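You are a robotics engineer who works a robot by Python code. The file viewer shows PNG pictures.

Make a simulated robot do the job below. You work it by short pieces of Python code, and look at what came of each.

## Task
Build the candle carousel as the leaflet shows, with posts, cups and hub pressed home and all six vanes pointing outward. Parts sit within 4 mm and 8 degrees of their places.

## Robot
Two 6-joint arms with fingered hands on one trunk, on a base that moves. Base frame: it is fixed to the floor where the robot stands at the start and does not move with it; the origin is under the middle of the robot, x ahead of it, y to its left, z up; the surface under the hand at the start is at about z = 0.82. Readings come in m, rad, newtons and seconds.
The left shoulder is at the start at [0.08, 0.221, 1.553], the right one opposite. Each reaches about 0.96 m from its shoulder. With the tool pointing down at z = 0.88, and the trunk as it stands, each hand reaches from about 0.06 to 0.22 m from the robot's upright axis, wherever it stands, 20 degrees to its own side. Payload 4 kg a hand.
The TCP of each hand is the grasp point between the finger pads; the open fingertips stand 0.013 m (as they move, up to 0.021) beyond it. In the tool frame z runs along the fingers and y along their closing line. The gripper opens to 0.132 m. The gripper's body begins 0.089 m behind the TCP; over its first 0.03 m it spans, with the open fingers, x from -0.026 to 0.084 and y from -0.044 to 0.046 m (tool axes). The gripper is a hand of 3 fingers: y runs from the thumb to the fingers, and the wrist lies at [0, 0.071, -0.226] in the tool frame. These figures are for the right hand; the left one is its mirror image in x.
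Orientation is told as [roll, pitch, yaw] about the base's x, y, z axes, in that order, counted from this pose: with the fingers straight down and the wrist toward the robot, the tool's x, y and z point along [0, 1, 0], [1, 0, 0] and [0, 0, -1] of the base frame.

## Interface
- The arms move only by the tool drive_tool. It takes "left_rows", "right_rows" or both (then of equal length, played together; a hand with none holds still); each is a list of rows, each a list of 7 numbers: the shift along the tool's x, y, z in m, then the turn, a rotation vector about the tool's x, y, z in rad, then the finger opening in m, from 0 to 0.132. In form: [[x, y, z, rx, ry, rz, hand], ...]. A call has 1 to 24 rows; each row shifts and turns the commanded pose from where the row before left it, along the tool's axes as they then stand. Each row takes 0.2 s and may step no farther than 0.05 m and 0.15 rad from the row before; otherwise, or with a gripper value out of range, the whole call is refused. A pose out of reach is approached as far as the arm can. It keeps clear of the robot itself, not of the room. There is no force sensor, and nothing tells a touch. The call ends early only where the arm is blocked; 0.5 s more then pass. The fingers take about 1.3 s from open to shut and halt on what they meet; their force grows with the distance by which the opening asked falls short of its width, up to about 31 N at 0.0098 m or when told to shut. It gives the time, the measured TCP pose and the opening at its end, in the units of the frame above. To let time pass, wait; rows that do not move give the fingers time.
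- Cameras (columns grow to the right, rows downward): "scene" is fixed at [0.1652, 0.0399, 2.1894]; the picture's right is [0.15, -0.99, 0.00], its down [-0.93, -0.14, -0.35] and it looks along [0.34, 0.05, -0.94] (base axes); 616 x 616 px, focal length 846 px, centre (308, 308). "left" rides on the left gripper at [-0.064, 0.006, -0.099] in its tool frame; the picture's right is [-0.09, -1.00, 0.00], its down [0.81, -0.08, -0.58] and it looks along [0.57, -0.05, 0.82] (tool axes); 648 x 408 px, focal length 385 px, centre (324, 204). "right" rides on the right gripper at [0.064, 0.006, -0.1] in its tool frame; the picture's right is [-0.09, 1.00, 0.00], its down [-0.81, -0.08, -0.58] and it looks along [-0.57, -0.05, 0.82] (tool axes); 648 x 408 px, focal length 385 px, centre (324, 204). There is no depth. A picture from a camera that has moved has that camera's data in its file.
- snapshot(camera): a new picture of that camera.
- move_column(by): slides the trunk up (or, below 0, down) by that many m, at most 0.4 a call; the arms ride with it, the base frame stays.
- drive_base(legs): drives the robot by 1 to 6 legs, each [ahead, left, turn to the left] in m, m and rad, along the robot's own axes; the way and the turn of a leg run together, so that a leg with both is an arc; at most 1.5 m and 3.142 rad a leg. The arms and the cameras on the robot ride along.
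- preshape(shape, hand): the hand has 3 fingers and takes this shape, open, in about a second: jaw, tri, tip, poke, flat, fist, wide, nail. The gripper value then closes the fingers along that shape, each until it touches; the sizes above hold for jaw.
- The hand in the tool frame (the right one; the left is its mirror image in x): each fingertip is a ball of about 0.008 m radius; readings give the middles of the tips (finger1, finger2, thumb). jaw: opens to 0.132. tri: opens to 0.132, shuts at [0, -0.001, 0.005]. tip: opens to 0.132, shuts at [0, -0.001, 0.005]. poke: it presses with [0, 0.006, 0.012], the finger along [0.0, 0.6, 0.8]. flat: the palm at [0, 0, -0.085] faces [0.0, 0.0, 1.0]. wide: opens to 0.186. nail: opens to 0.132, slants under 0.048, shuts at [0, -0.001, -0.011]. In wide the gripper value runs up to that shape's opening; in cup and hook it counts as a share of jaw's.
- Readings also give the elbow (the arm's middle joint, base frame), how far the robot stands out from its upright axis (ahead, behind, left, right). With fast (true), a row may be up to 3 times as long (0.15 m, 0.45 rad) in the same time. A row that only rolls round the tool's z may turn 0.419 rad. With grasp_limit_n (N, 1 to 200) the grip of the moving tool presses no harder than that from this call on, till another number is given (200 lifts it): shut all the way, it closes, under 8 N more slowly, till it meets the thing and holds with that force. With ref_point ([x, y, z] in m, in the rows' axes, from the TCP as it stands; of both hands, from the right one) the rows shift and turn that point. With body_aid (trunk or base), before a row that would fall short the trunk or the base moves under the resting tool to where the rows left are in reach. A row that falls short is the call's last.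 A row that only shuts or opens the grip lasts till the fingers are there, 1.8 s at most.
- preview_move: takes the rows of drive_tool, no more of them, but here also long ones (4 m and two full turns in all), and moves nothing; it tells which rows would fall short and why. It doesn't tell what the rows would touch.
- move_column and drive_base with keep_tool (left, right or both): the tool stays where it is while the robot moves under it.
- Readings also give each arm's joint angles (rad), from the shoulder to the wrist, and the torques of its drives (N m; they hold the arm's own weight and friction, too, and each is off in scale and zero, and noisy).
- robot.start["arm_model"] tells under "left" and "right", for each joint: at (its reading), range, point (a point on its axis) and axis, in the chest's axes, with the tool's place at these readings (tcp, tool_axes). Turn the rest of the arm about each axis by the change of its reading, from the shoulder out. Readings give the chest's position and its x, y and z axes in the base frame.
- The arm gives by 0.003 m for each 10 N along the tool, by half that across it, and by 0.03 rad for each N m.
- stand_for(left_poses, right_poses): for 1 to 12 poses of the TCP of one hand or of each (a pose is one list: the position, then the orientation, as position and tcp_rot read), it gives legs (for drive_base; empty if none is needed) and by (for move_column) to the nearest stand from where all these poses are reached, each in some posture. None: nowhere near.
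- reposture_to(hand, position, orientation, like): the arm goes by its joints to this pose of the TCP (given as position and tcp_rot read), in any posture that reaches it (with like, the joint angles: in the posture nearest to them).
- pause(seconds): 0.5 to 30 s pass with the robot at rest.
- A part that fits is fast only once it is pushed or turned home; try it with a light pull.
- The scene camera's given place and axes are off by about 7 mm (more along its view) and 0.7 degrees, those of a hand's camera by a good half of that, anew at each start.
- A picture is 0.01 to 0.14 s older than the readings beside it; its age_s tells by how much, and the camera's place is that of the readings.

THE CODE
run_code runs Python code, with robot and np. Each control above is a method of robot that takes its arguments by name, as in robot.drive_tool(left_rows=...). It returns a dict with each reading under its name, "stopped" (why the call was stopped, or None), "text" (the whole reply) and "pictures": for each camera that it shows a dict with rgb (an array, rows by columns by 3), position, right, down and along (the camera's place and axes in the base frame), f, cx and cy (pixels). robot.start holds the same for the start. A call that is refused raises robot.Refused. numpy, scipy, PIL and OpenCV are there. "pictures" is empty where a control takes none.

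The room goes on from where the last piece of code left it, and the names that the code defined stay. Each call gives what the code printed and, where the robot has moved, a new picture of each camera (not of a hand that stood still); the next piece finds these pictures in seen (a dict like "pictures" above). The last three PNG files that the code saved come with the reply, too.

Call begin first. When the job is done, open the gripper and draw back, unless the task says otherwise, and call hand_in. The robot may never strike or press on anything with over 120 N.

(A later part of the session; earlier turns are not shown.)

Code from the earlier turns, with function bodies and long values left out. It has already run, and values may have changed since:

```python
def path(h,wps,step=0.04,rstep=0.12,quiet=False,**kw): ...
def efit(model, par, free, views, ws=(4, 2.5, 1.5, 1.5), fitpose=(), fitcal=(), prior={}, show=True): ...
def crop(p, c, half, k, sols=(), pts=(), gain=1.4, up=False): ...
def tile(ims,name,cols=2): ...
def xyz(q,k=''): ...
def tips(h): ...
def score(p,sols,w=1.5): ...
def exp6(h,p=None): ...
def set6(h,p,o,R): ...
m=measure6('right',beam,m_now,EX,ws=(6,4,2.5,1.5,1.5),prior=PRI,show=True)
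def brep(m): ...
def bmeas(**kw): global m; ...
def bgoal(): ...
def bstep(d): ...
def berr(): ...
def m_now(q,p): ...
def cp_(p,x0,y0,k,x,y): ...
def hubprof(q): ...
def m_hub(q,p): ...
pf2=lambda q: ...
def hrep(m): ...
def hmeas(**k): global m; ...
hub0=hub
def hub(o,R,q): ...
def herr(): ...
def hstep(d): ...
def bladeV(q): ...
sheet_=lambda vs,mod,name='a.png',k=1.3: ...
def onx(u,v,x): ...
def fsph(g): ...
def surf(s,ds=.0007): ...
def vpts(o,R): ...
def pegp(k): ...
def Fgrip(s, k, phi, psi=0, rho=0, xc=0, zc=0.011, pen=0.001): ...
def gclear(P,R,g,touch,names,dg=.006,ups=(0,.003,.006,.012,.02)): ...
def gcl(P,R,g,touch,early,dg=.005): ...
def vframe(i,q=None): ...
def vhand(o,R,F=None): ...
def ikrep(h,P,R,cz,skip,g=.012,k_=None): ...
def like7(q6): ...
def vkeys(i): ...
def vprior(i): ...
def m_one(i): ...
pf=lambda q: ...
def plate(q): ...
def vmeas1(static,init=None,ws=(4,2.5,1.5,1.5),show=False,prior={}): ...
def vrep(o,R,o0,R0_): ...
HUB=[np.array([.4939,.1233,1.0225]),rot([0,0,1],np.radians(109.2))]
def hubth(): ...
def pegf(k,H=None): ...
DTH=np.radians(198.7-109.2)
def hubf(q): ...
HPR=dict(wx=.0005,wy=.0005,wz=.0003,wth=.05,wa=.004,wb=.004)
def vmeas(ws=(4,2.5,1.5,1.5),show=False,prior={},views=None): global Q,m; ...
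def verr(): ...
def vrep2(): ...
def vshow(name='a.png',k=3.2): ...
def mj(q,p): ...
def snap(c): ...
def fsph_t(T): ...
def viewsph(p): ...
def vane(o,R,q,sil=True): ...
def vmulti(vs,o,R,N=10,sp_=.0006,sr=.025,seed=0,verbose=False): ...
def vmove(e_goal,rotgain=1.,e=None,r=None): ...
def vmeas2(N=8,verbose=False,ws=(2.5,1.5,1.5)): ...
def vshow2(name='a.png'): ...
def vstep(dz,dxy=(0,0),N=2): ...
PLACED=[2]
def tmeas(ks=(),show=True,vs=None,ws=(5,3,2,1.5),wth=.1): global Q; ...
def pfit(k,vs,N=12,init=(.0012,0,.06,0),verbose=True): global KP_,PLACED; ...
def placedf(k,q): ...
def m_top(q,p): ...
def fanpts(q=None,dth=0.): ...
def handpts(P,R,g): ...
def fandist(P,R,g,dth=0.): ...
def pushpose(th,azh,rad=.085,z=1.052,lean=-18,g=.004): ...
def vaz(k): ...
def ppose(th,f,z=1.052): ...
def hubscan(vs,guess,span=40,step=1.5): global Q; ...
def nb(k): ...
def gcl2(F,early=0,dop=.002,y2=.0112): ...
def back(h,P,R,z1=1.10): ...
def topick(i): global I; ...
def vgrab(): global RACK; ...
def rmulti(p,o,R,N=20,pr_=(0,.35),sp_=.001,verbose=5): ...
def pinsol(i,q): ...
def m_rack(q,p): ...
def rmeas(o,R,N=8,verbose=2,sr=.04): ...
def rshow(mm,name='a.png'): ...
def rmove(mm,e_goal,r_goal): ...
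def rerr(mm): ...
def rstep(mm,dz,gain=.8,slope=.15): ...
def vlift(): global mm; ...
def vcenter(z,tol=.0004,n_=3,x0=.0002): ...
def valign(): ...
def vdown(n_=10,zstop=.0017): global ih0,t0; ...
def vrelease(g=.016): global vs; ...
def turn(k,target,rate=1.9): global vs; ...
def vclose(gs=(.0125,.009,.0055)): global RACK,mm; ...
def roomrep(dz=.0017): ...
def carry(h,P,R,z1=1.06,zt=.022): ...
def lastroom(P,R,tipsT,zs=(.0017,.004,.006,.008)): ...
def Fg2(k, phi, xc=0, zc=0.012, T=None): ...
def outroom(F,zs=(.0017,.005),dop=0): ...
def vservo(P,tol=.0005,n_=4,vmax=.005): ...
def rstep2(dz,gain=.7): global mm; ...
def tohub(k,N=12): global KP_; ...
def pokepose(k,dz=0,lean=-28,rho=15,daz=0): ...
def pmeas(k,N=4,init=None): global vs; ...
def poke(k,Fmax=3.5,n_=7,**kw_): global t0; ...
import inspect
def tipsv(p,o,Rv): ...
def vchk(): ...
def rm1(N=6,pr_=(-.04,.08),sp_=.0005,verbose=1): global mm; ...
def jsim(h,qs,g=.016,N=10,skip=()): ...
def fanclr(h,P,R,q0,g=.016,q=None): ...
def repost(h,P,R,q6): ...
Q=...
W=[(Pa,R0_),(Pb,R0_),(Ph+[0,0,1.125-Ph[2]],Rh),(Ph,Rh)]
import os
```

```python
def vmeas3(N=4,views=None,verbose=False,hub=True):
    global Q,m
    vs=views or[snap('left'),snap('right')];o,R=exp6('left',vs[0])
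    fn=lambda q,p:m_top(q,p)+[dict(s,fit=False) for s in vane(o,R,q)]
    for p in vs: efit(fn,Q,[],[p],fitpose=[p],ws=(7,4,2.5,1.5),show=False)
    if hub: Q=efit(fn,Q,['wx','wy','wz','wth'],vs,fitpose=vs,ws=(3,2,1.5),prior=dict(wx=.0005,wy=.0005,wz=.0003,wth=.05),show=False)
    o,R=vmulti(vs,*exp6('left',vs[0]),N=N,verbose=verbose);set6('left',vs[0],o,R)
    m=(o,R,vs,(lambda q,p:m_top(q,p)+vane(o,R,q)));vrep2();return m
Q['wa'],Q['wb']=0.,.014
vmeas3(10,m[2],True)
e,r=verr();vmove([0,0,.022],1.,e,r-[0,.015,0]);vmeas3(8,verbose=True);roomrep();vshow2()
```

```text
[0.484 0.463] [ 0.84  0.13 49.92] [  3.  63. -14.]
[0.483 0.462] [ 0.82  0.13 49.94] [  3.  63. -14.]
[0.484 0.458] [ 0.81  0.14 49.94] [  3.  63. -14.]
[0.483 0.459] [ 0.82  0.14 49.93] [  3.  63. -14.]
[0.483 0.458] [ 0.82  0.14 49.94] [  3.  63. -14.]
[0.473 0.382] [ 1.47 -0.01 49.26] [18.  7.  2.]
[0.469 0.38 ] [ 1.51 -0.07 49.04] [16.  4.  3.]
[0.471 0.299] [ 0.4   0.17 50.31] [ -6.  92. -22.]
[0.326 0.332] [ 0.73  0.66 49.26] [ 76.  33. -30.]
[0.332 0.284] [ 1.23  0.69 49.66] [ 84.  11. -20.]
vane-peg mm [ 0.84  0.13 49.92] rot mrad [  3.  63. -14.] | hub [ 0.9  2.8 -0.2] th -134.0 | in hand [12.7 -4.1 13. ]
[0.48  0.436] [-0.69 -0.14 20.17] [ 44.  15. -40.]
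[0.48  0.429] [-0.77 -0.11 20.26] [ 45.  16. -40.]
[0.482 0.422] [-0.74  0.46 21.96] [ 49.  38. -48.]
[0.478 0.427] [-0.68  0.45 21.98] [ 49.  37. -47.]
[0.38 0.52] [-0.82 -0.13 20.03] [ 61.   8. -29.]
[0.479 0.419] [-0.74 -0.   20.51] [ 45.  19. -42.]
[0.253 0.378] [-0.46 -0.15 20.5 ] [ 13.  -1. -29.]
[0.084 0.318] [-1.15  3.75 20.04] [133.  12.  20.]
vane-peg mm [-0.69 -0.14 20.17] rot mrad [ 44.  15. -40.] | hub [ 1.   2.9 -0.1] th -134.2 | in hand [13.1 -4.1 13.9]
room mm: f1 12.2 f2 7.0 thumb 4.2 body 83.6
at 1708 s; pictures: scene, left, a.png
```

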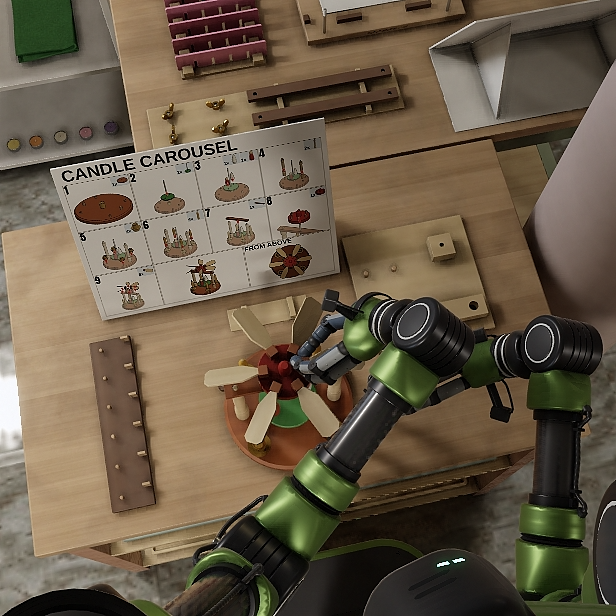

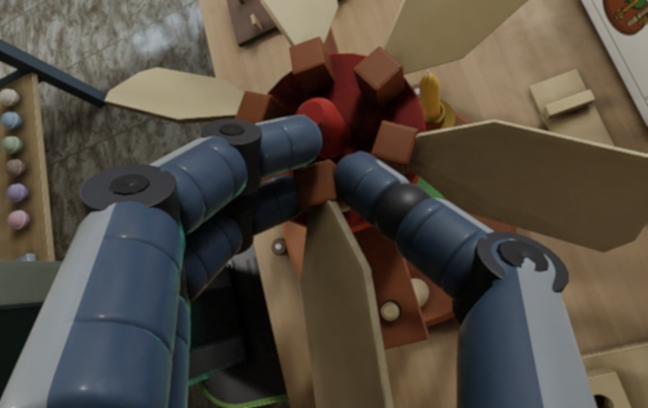

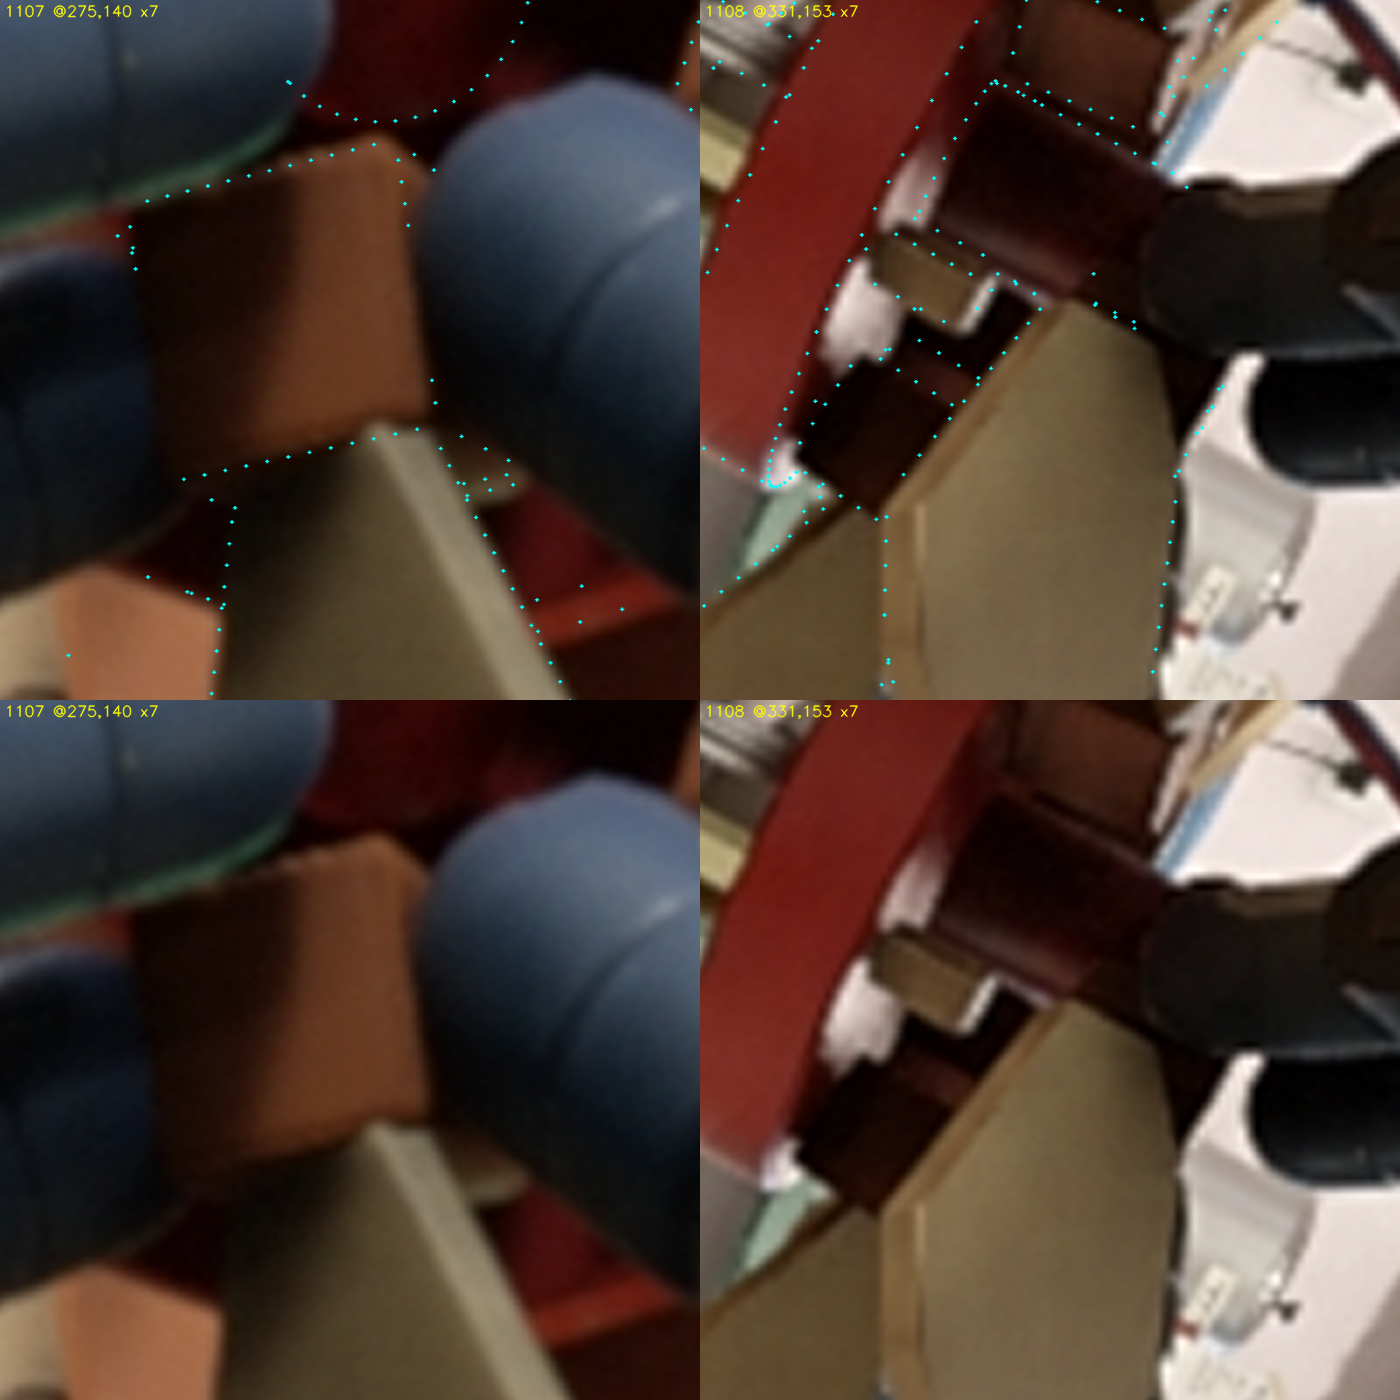

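```python
tips('left')
def vshow3(name='a.png',g=(2.2,2.6),hw=42,s=10):
    o,R,vs,_=m;c=o+R[:,2]*.003
    tile([crop(p,c,(hw,hw),s,(m_top(Q,p)+vane(o,R,Q)) if ov else [],gain=g_) for ov in(1,0) for p,g_ in zip(vs,g)],name,2)
vshow3('c.png')
```

```text
left open 0.0087 tips [[-11.8, 10.8, 3.7], [12.1, 12.7, 5.7], [0.0, -12.1, 3.3]]
at 1708 s; pictures: c.png
```

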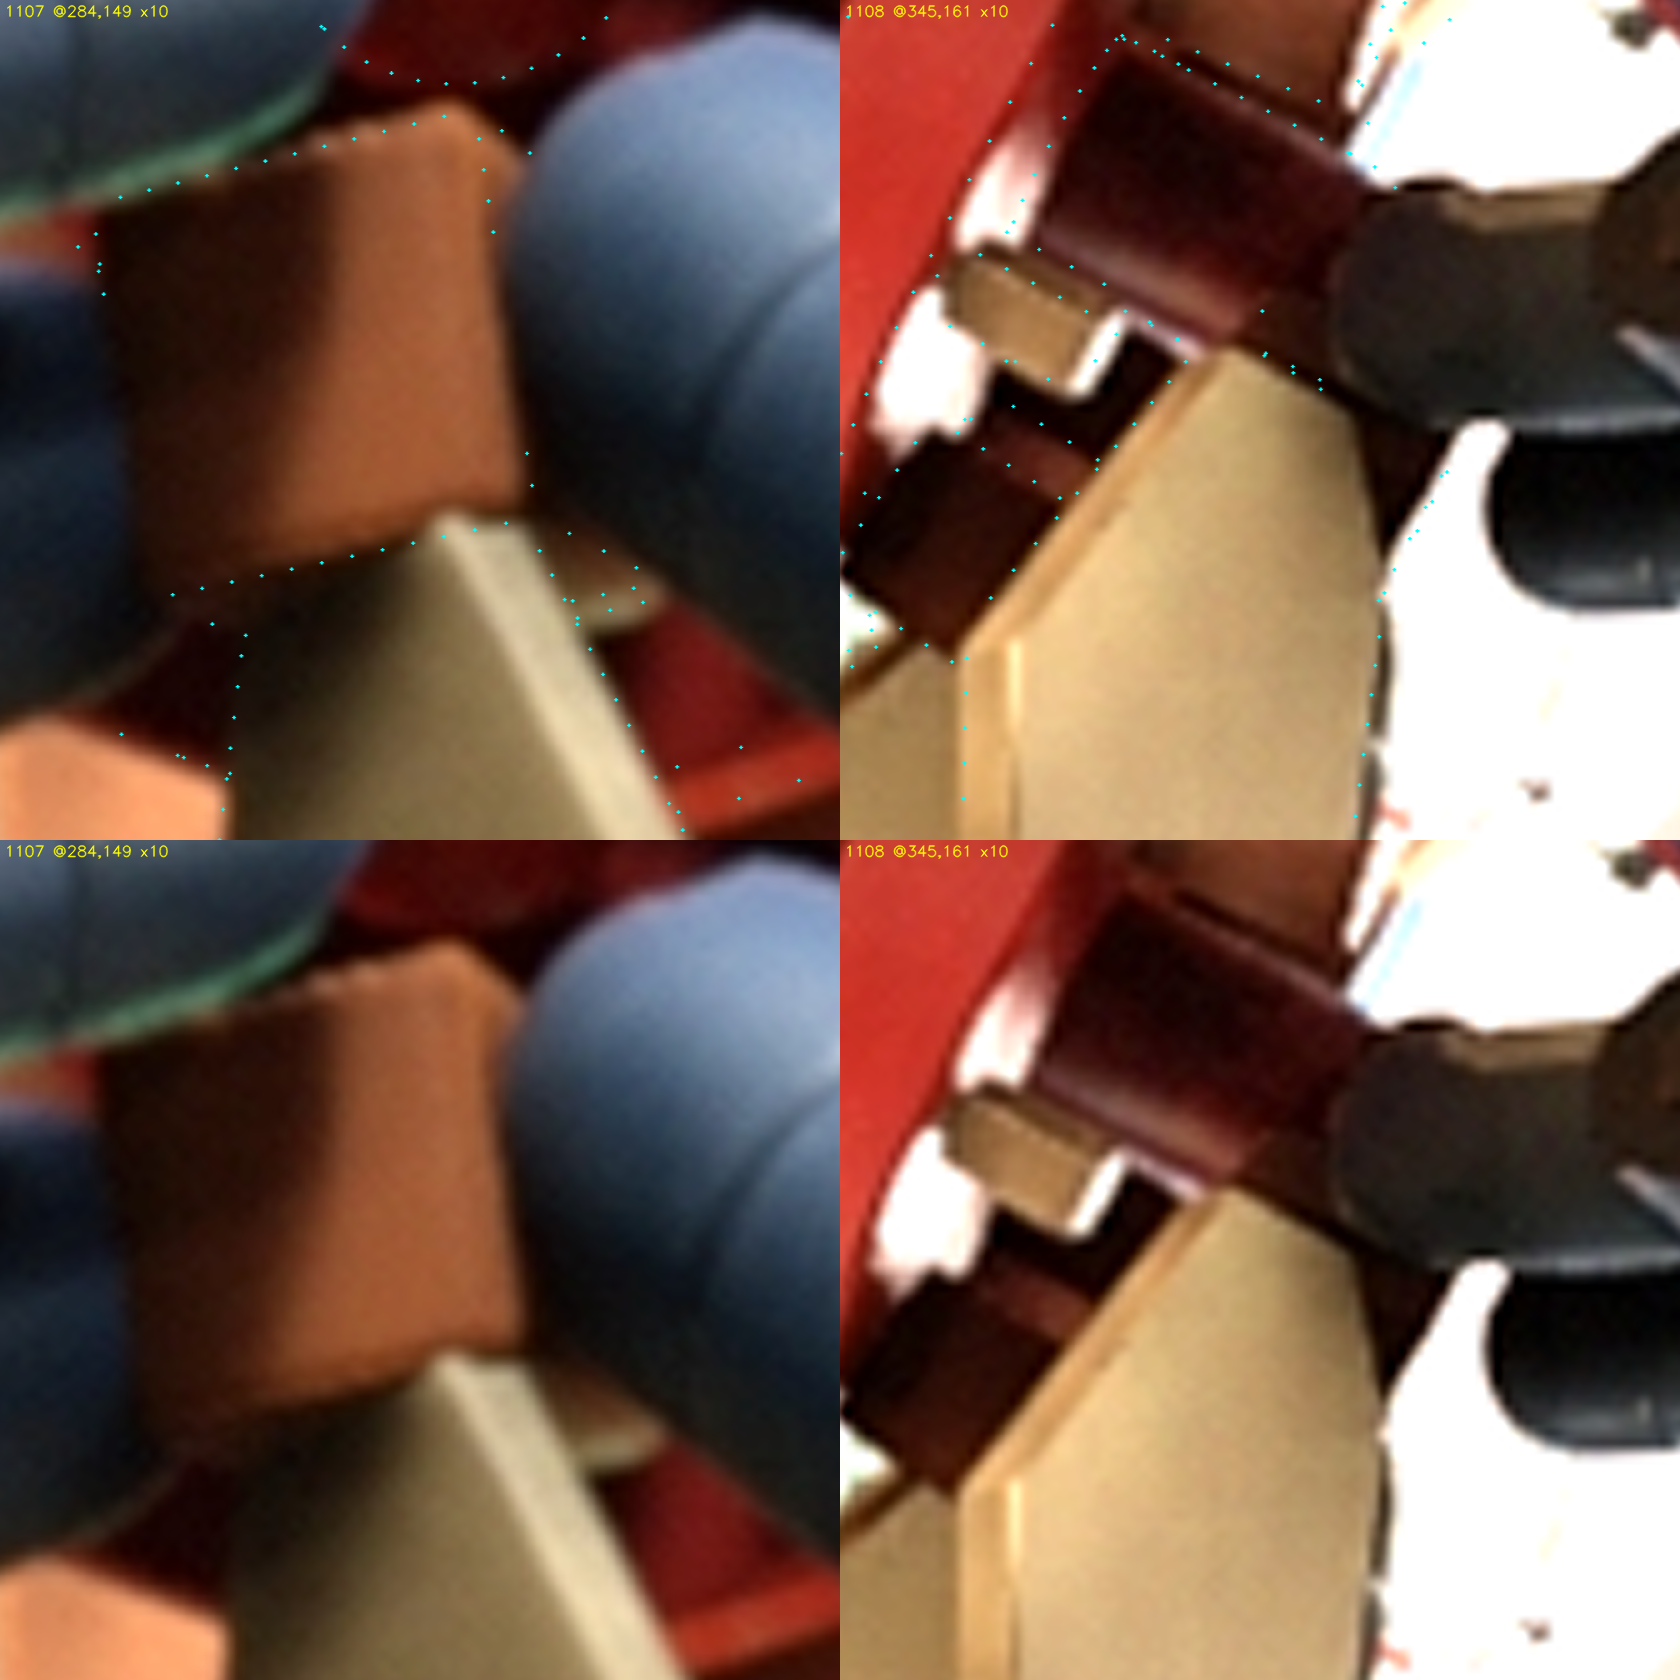

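```python
def m_top2(q,p):
    S=m_now(dict(q,rth=q['wth']+DTH),p)+hub0(*hubf(q),q)
    for k in PLACED:
        v=vane(*placedf(k,q),q);S+=[v[0],dict(v[1],fit=False)]
    return S
print([list(s.keys()) for s in vane(m[0],m[1],Q)],[len(s.get('V',[])) for s in vane(m[0],m[1],Q)])
vs=m[2];o,R=m[:2];Qs=dict(Q)
fn=lambda q,p:m_top2(q,p)+[dict(s,fit=False) for s in vane(o,R,q)]
Q1=dict(Q,wx=HUB[0][0]+.0007,wy=HUB[0][1]+.0013,wa=0.,wb=.01)
for p in vs: efit(fn,Q1,[],[p],fitpose=[p],ws=(6,4,2.5,1.5),show=False)
Q1=efit(fn,Q1,list(HPR),vs,fitpose=vs,ws=(4,3,2,1.5,1.5),prior=HPR,show=True)
print(np.round((xyz(Q1,'w')-HUB[0])*1e3,2),np.degrees(Q1['wth']),Q1['wa'],Q1['wb'],[p['dp'] for p in vs])
tile([crop(vs[0],(350,170),(120,130),4,fn(Q1,vs[0]),gain=1.9),crop(vs[1],(365,190),(70,74),7,fn(Q1,vs[1]),gain=1.6)],'d.png',2)
```

```text
[['o', 'R', 'V', 'fit', 'kind', 'a', 'only'], ['o', 'R', 'V', 'fit', 'kind', 'a', 'only', 'sil']] [8, 16]
n [554, 1459] med [0.38, 0.42]
wx=495.12(0.07) wy=125.31(0.12) wz=1022.21(0.08) wth=-2338.48(1.33) wa=-1.86(1.74) wb=18.20(1.86)
[ 1.22  2.01 -0.29] -133.9852019711643 -0.0018553774432628724 0.018198852155786035 [array([ 0.0014, -0.0019,  0.0001,  0.0012,  0.0004,  0.0014]), array([-0.0015, -0.0001,  0.0001,  0.0016, -0.0017, -0.0002])]
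at 1708 s; pictures: d.png
```

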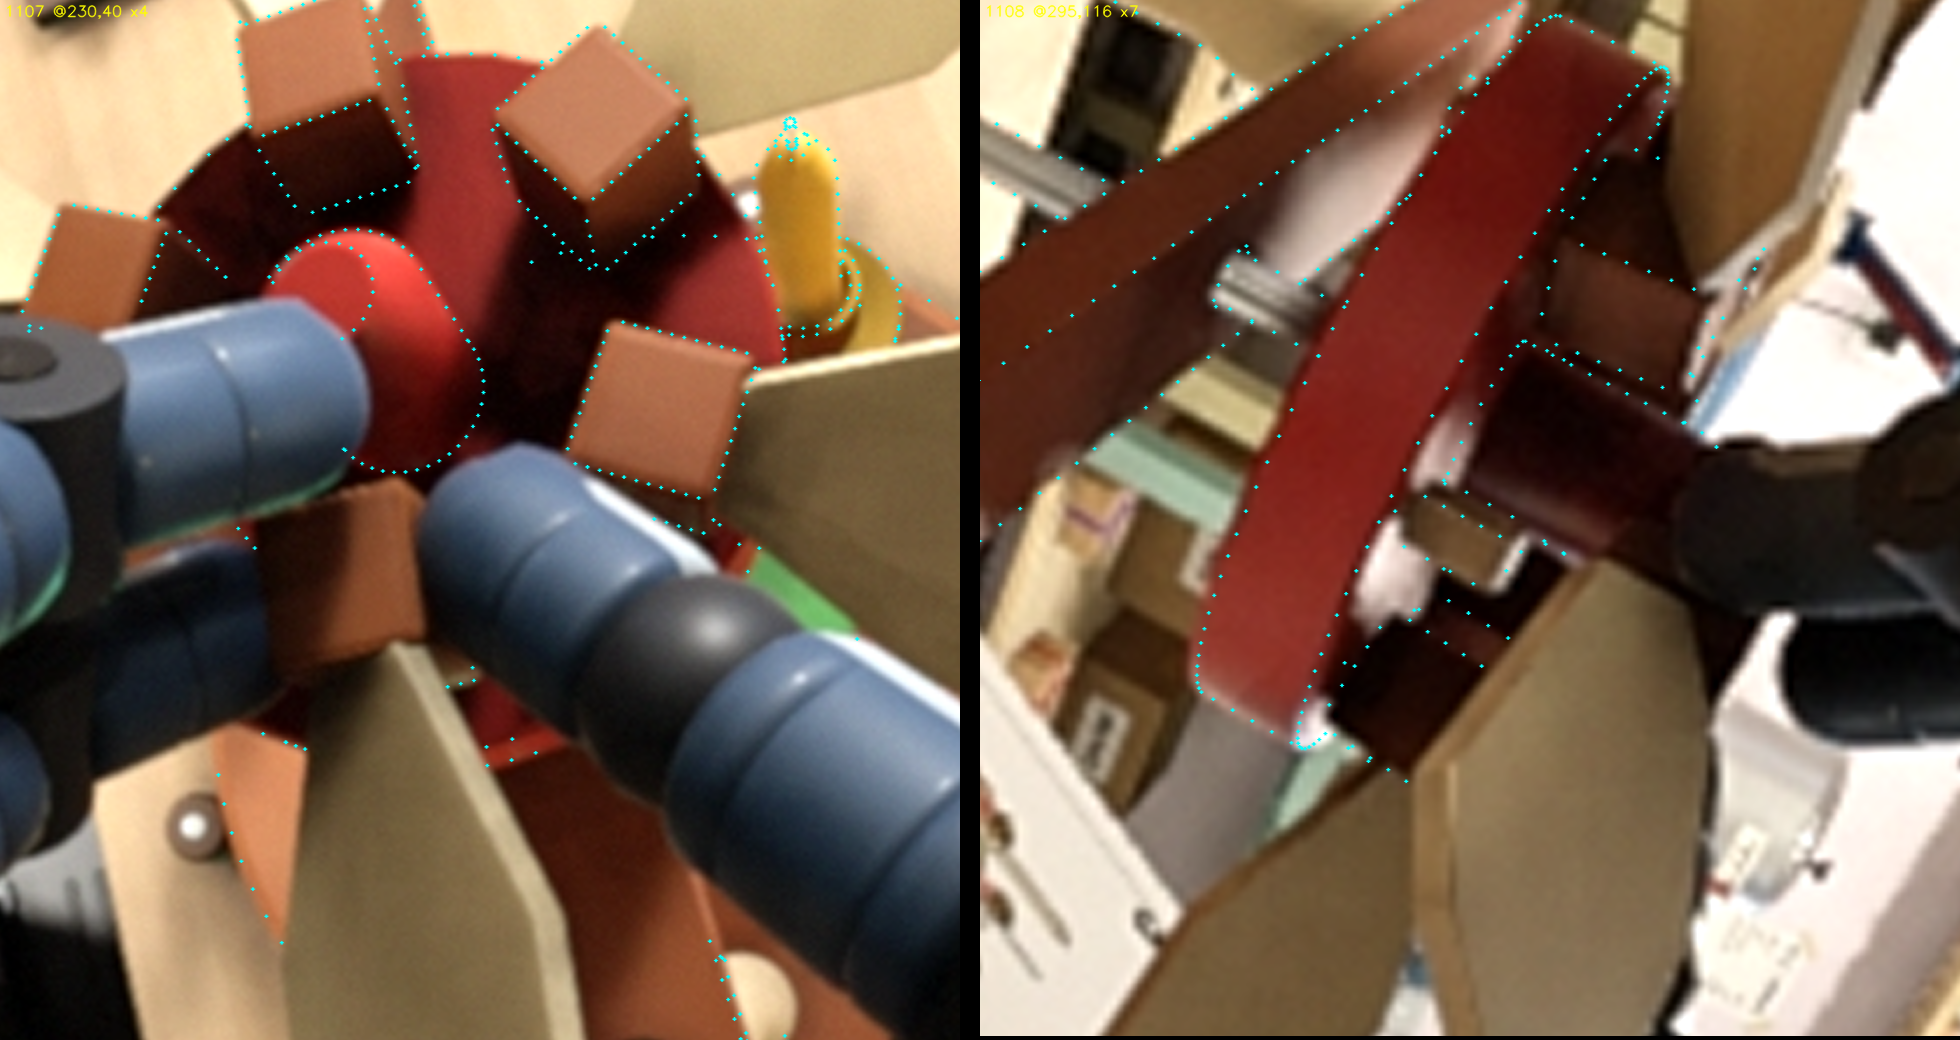

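```python
for k in PLACED: Q1['V%dx'%k]=-.0004;Q1['V%dy'%k]=0.
fr=list(HPR)+['V%d%s'%(k,a) for k in PLACED for a in('x','y','z','rx','ry','rz')]
pr_=dict(HPR);pr_.update({k:(.0003 if k[2:] in('x','y','z') else .02) for k in fr if k[0]=='V'})
fn2=lambda q,p:m_top(q,p)+[dict(s,fit=False) for s in vane(o,R,q)]
Q1=efit(fn,Q1,list(HPR),vs,fitpose=vs,ws=(3,2,1.5,1.5),prior=HPR,show=True)
Q2=efit(fn2,Q1,fr,vs,fitpose=vs,ws=(5,3,2,1.5,1.5),prior=pr_,show=True)
print(np.round((xyz(Q2,'w')-HUB[0])*1e3,2),np.degrees(Q2['wth']),Q2['wa'],Q2['wb'],[p['dp'] for p in vs])
Q=Q2
o,R=vmulti(vs,*exp6('left',vs[0]),N=10,verbose=True);set6('left',vs[0],o,R);m=(o,R,vs,(lambda q,p:m_top(q,p)+vane(o,R,q)));vrep2();vshow3('c.png')
```

```text
n [552, 1458] med [0.41, 0.42]
wx=495.19(0.07) wy=125.13(0.12) wz=1022.13(0.08) wth=-2335.40(1.31) wa=0.18(1.76) wb=19.63(1.88)
n [929, 1680] med [0.3, 0.41]
wx=495.10(0.08) wy=125.40(0.12) wz=1022.05(0.09) wth=-2335.68(2.55) wa=-0.10(2.01) wb=20.26(2.03) V2x=-0.18(0.08) V2y=0.17(0.12) V2z=1.80(0.17) V2rx=53.23(4.89) V2ry=86.53(3.61) V2rz=-12.46(2.89) V3x=-0.13(0.12) V3y=-0.23(0.16) V3z=1.90(0.22) V3rx=7.59(8.52) V3ry=67.67(7.20) V3rz=-3.95(4.36) V4x=-0.22(0.17) V4y=0.04(0.14) V4z=1.90(0.20) V4rx=21.46(9.00) V4ry=86.81(6.29) V4rz=-6.46(4.72) V5x=0.20(0.14) V5y=-0.15(0.14) V5z=1.87(0.14) V5rx=5.40(3.60) V5ry=57.09(2.98) V5rz=-10.75(3.43) V0x=-0.31(0.20) V0y=-0.08(0.20) V0z=2.15(0.13) V0rx=48.94(4.03) V0ry=74.11(3.19) V0rz=6.72(5.65)
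[ 1.2   2.1  -0.45] -133.82460889598448 -0.00010312719761692665 0.020255312744209213 [array([ 0.0012, -0.0017,  0.0001,  0.0005, -0.0002,  0.0015]), array([-0.0015, -0.0002,  0.    ,  0.002 , -0.0015, -0.0001])]
[0.5  0.49] [-0.93 -0.16 20.25] [ 53.  16. -45.]
[0.5  0.49] [-0.93 -0.16 20.25] [ 53.  16. -45.]
[0.5  0.49] [-0.93 -0.15 20.26] [ 54.  16. -45.]
[0.5  0.49] [-0.93 -0.15 20.27] [ 54.  16. -45.]
[0.5  0.49] [-0.93 -0.15 20.27] [ 53.  16. -45.]
[0.297 0.403] [-0.87  0.51 20.12] [121.  -7. -65.]
[0.471 0.228] [-1.37 -0.23 20.16] [ 43.  43. -54.]
[0.339 0.349] [-1.16  0.15 19.88] [128.  16. -64.]
[0.438 0.179] [-1.91 -0.33 20.25] [ 34.  74. -62.]
[0.437 0.178] [-1.9  -0.31 20.23] [ 33.  75. -63.]
vane-peg mm [-0.93 -0.16 20.25] rot mrad [ 53.  16. -45.] | hub [ 1.2  2.1 -0.4] th -133.8 | in hand [12.5 -4.1 13.2]
at 1708 s; pictures: c.png
```

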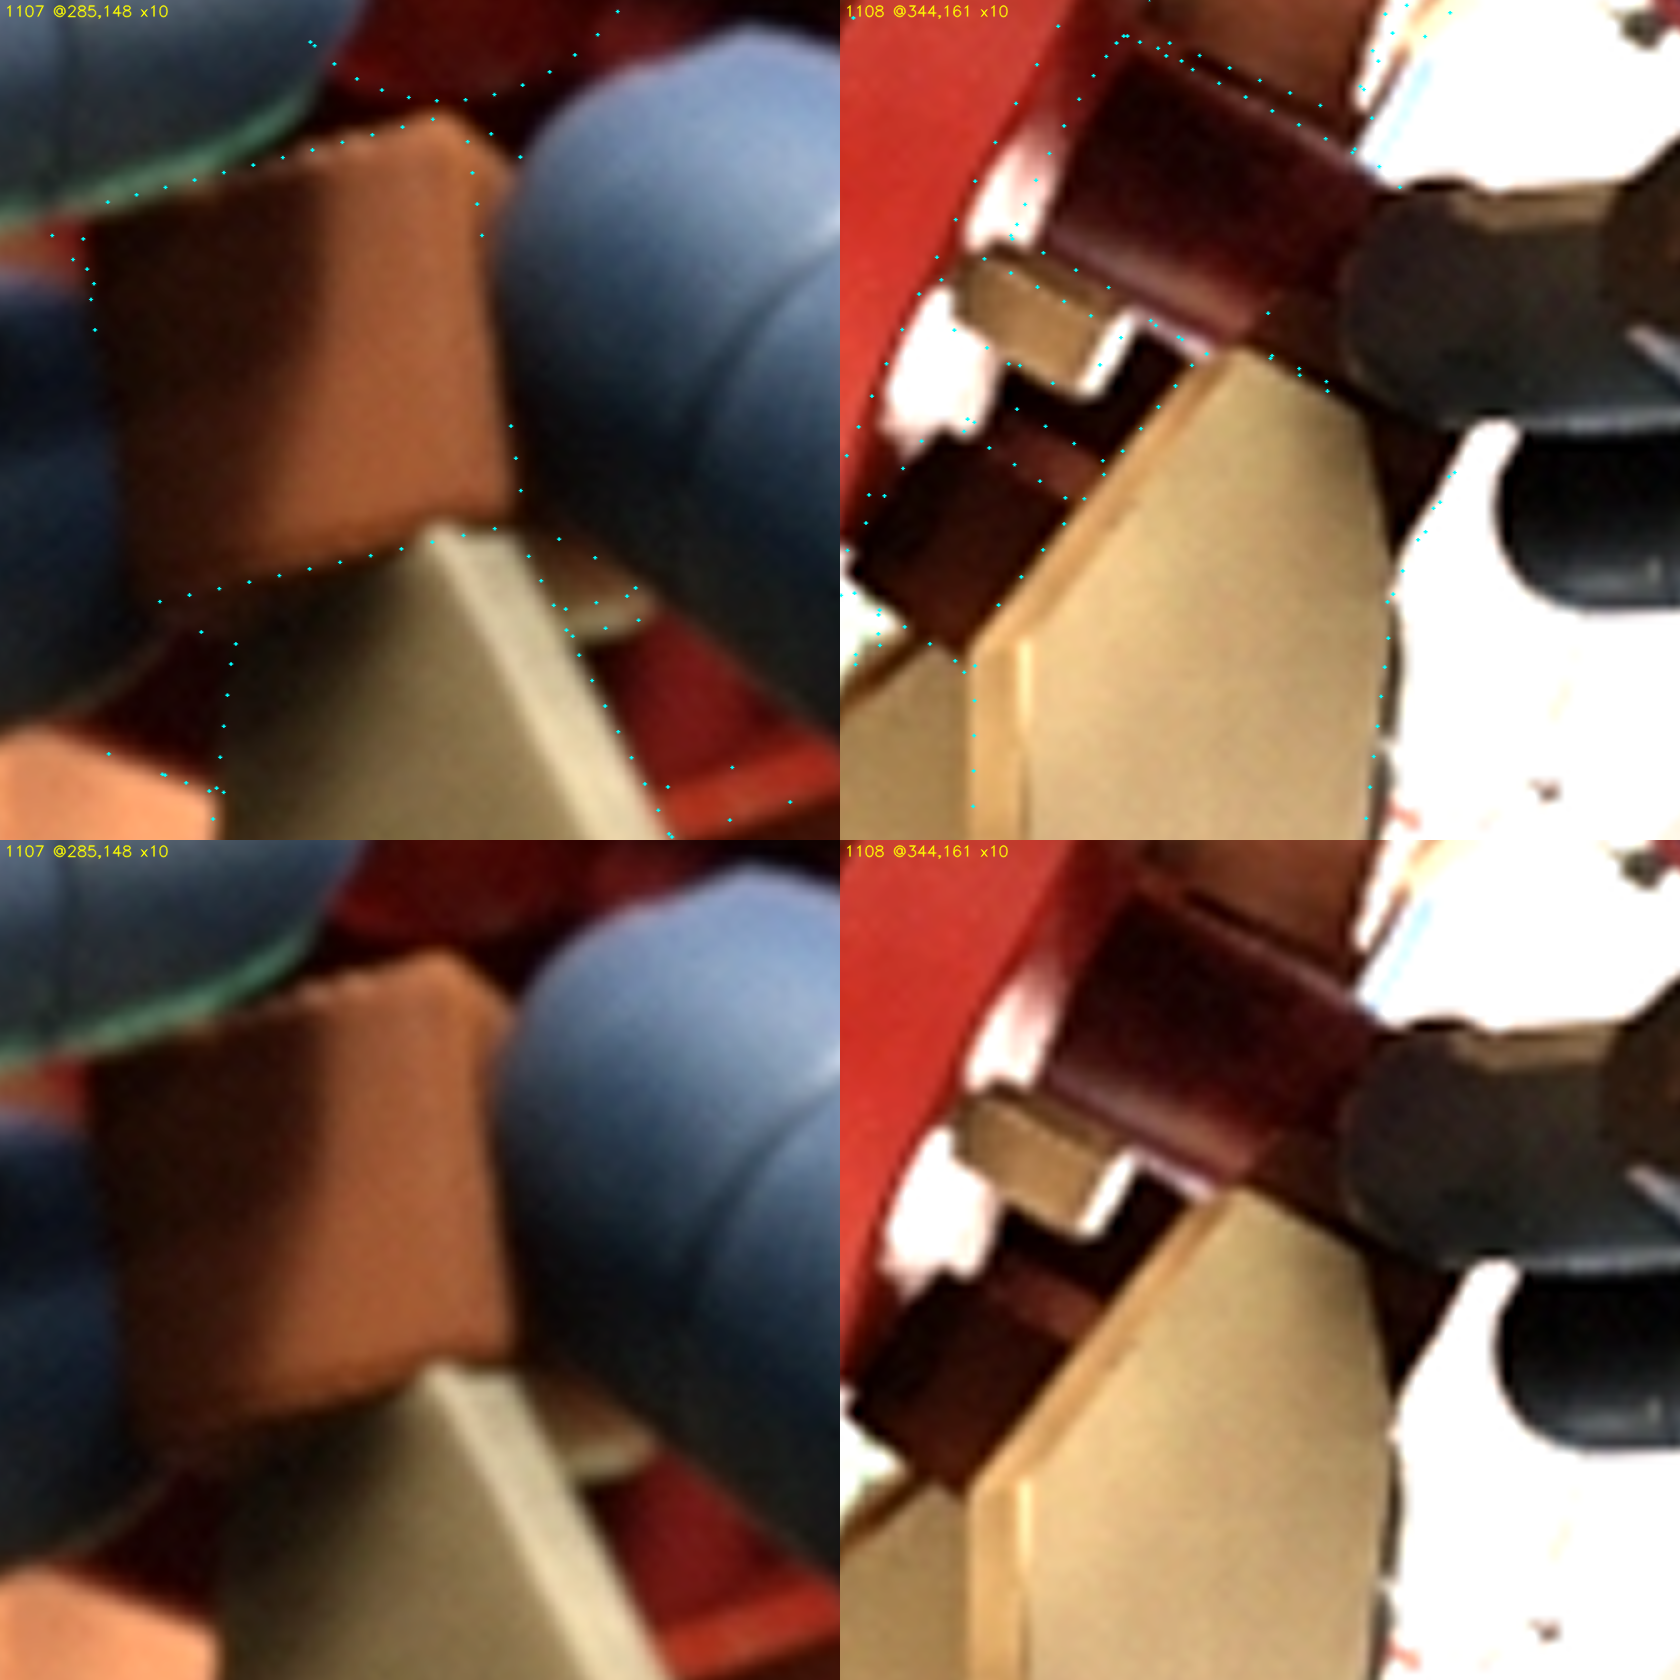

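```python
vmeas2=lambda N=8,verbose=False,ws=None: vmeas3(max(N,4),verbose=verbose)
e,r=verr();vmove([0.0003,0,.017],.9,e,r-[0,.02,0]);vmeas3(6)
e,r=verr();vmove([0.0003,0,.015],.5,e,r-[0,.02,0]);vmeas3(6);vcenter(.0142,x0=.0003);roomrep();tips('left');vshow3('a.png')
```

```text
vane-peg mm [ 1.15 -0.53 16.94] rot mrad [ 7. 23. -2.] | hub [ 1.   2.1 -0.5] th -133.7 | in hand [12.6 -4.1 13.1]
vane-peg mm [ 0.11  0.76 15.3 ] rot mrad [ 4. 18. -2.] | hub [ 1.   2.2 -0.5] th -133.7 | in hand [12.5 -4.1 13.2]
vane-peg mm [-0.03  0.34 14.  ] rot mrad [ 5. 20. -2.] | hub [ 1.   2.1 -0.5] th -133.7 | in hand [12.4 -4.1 13.1]
vane-peg mm [ 1.   -0.17 14.11] rot mrad [ 2. 17. -2.] | hub [ 1.   2.2 -0.5] th -133.8 | in hand [12.5 -4.1 13.2]
vane-peg mm [-0.91 -0.45 12.98] rot mrad [18. 17. 40.] | hub [ 1.   2.2 -0.5] th -133.8 | in hand [12.9 -4.5 14.2]
room mm: f1 12.7 f2 6.7 thumb 4.9 body 85.7
left open 0.0077 tips [[-11.8, 10.8, 3.7], [11.8, 12.9, 5.0], [0.9, -11.9, 3.5]]
at 1713 s; pictures: scene, left, a.png
```

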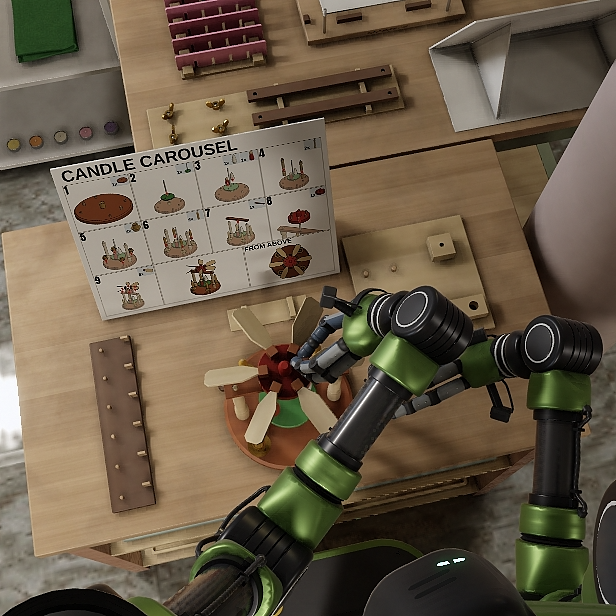

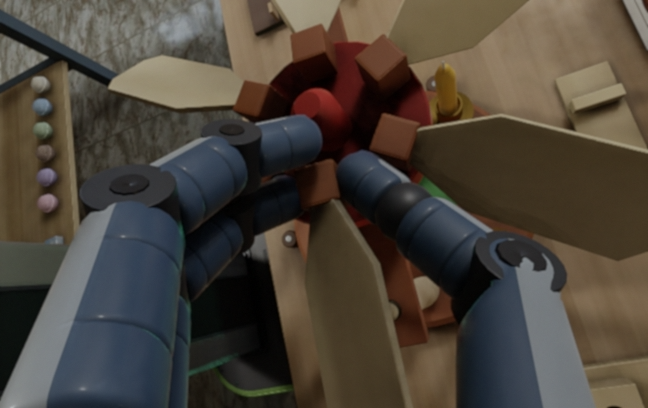

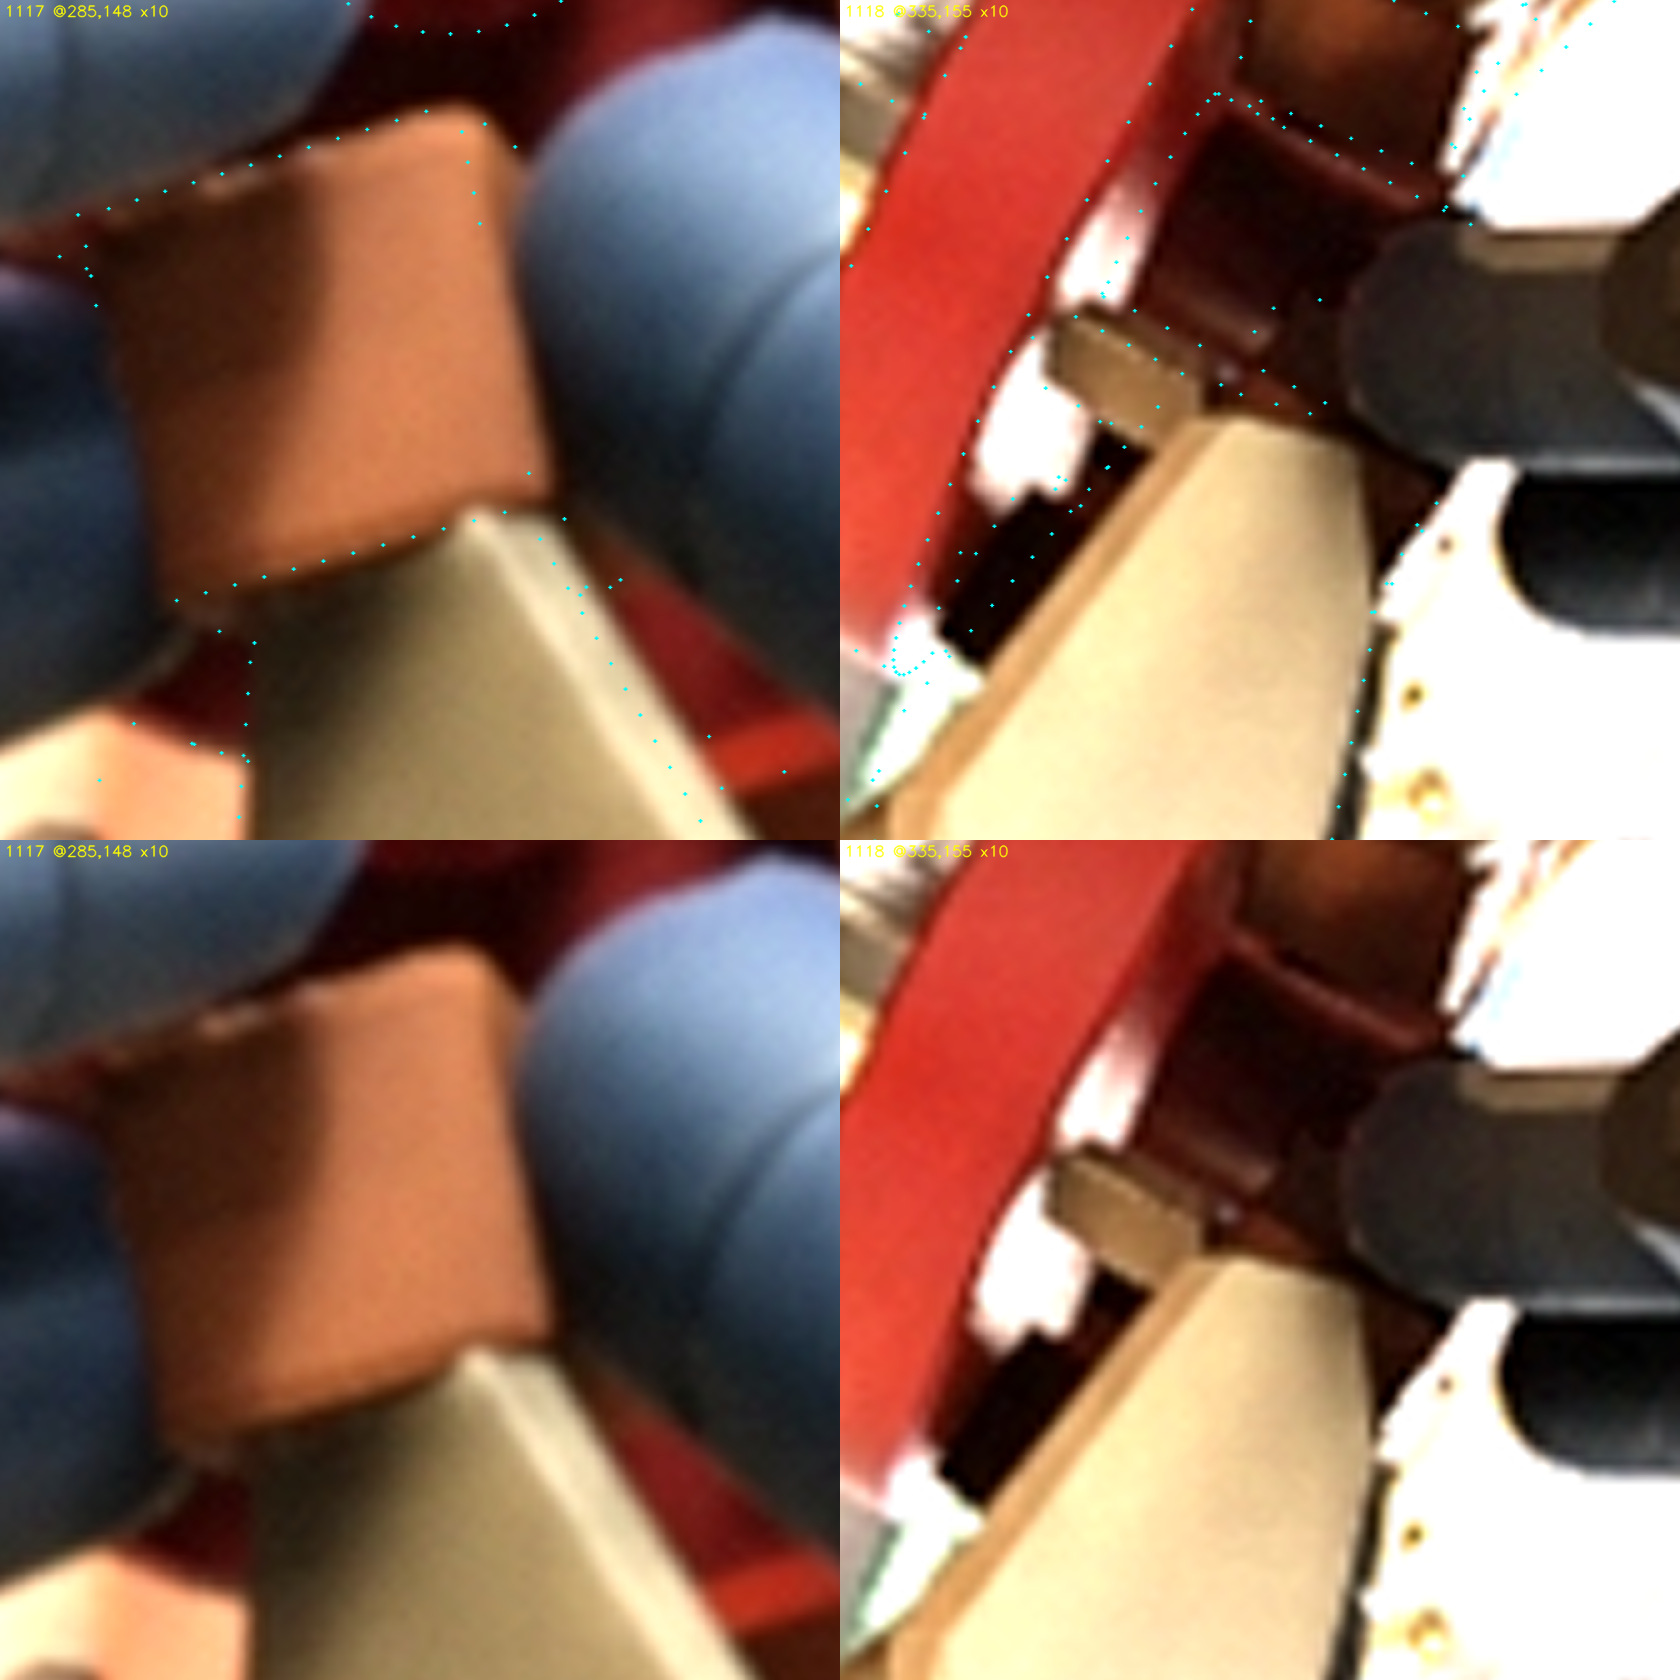

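```python
def vmeas3(N=8,views=None,verbose=False,hub=True):
    global Q,m
    vs=views or[snap('left'),snap('right')];o,R=exp6('left',vs[0])
    fn=lambda q,p:m_top(q,p)+[dict(s,fit=False) for s in vane(o,R,q)]
    for p in vs: efit(fn,Q,[],[p],fitpose=[p],ws=(7,4,2.5,1.5),show=False)
    if hub: Q=efit(fn,Q,['wx','wy','wz','wth'],vs,fitpose=vs,ws=(3,2,1.5),prior=dict(wx=.0005,wy=.0005,wz=.0003,wth=.05),show=False)
    occ=[dict(s,fit=False) for s in m_top(Q,None)[-(7+2*len(PLACED)):]];best=None
    for it in range(3):
        o1,R1=vmulti(vs,o,R,N=N,sr=(.025,.04,.025)[it],sp_=.0005,seed=it,verbose=verbose and it==0);sc=[score(p,occ+vane(o1,R1,Q,sil=False)) for p in vs]
        if best is None or sum(sc)>best[0]: best=(sum(sc),o1,R1,sc);o,R=o1,R1
        if best[0]>.96: break
    set6('left',vs[0],o,R);m=(o,R,vs,(lambda q,p:m_top(q,p)+vane(o,R,q)));print(np.round(best[3],2),end=' ');vrep2();return m
vmeas2=lambda N=8,verbose=False,ws=None: vmeas3(max(N,6),verbose=verbose)
vmeas3(12,m[2],True);vshow3('b.png')
```

```text
[0.475 0.562] [-0.56 -0.46 14.03] [-50.  22.  53.]
[0.475 0.561] [-0.56 -0.46 14.03] [-50.  22.  53.]
[0.331 0.482] [-0.9  -0.53 12.92] [18. 16. 42.]
[0.327 0.466] [-0.87 -0.59 12.96] [19. 17. 43.]
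[0.329 0.464] [-0.89 -0.47 13.05] [18. 19. 41.]
[0.337 0.437] [-0.77 -1.53 13.03] [20. 20. 60.]
[0.258 0.435] [-0.72  0.17 12.89] [-22.  -6.  21.]
[0.292 0.392] [-0.35  0.2  14.39] [33.  9. 37.]
[0.333 0.323] [-0.95 -1.34 13.  ] [17. 26. 53.]
[0.335 0.286] [-0.51 -0.49 13.15] [30. -8. 52.]
[0.284 0.319] [-0.63 -0.12 12.9 ] [  5. -10.  34.]
[0.194 0.394] [-1.16  0.37 12.46] [58. 16. -4.]
[0.48 0.56] vane-peg mm [-0.56 -0.46 14.03] rot mrad [-50.  22.  53.] | hub [ 1.   2.2 -0.5] th -133.8 | in hand [12.4 -4.1 13.3]
at 1713 s; pictures: b.png
```

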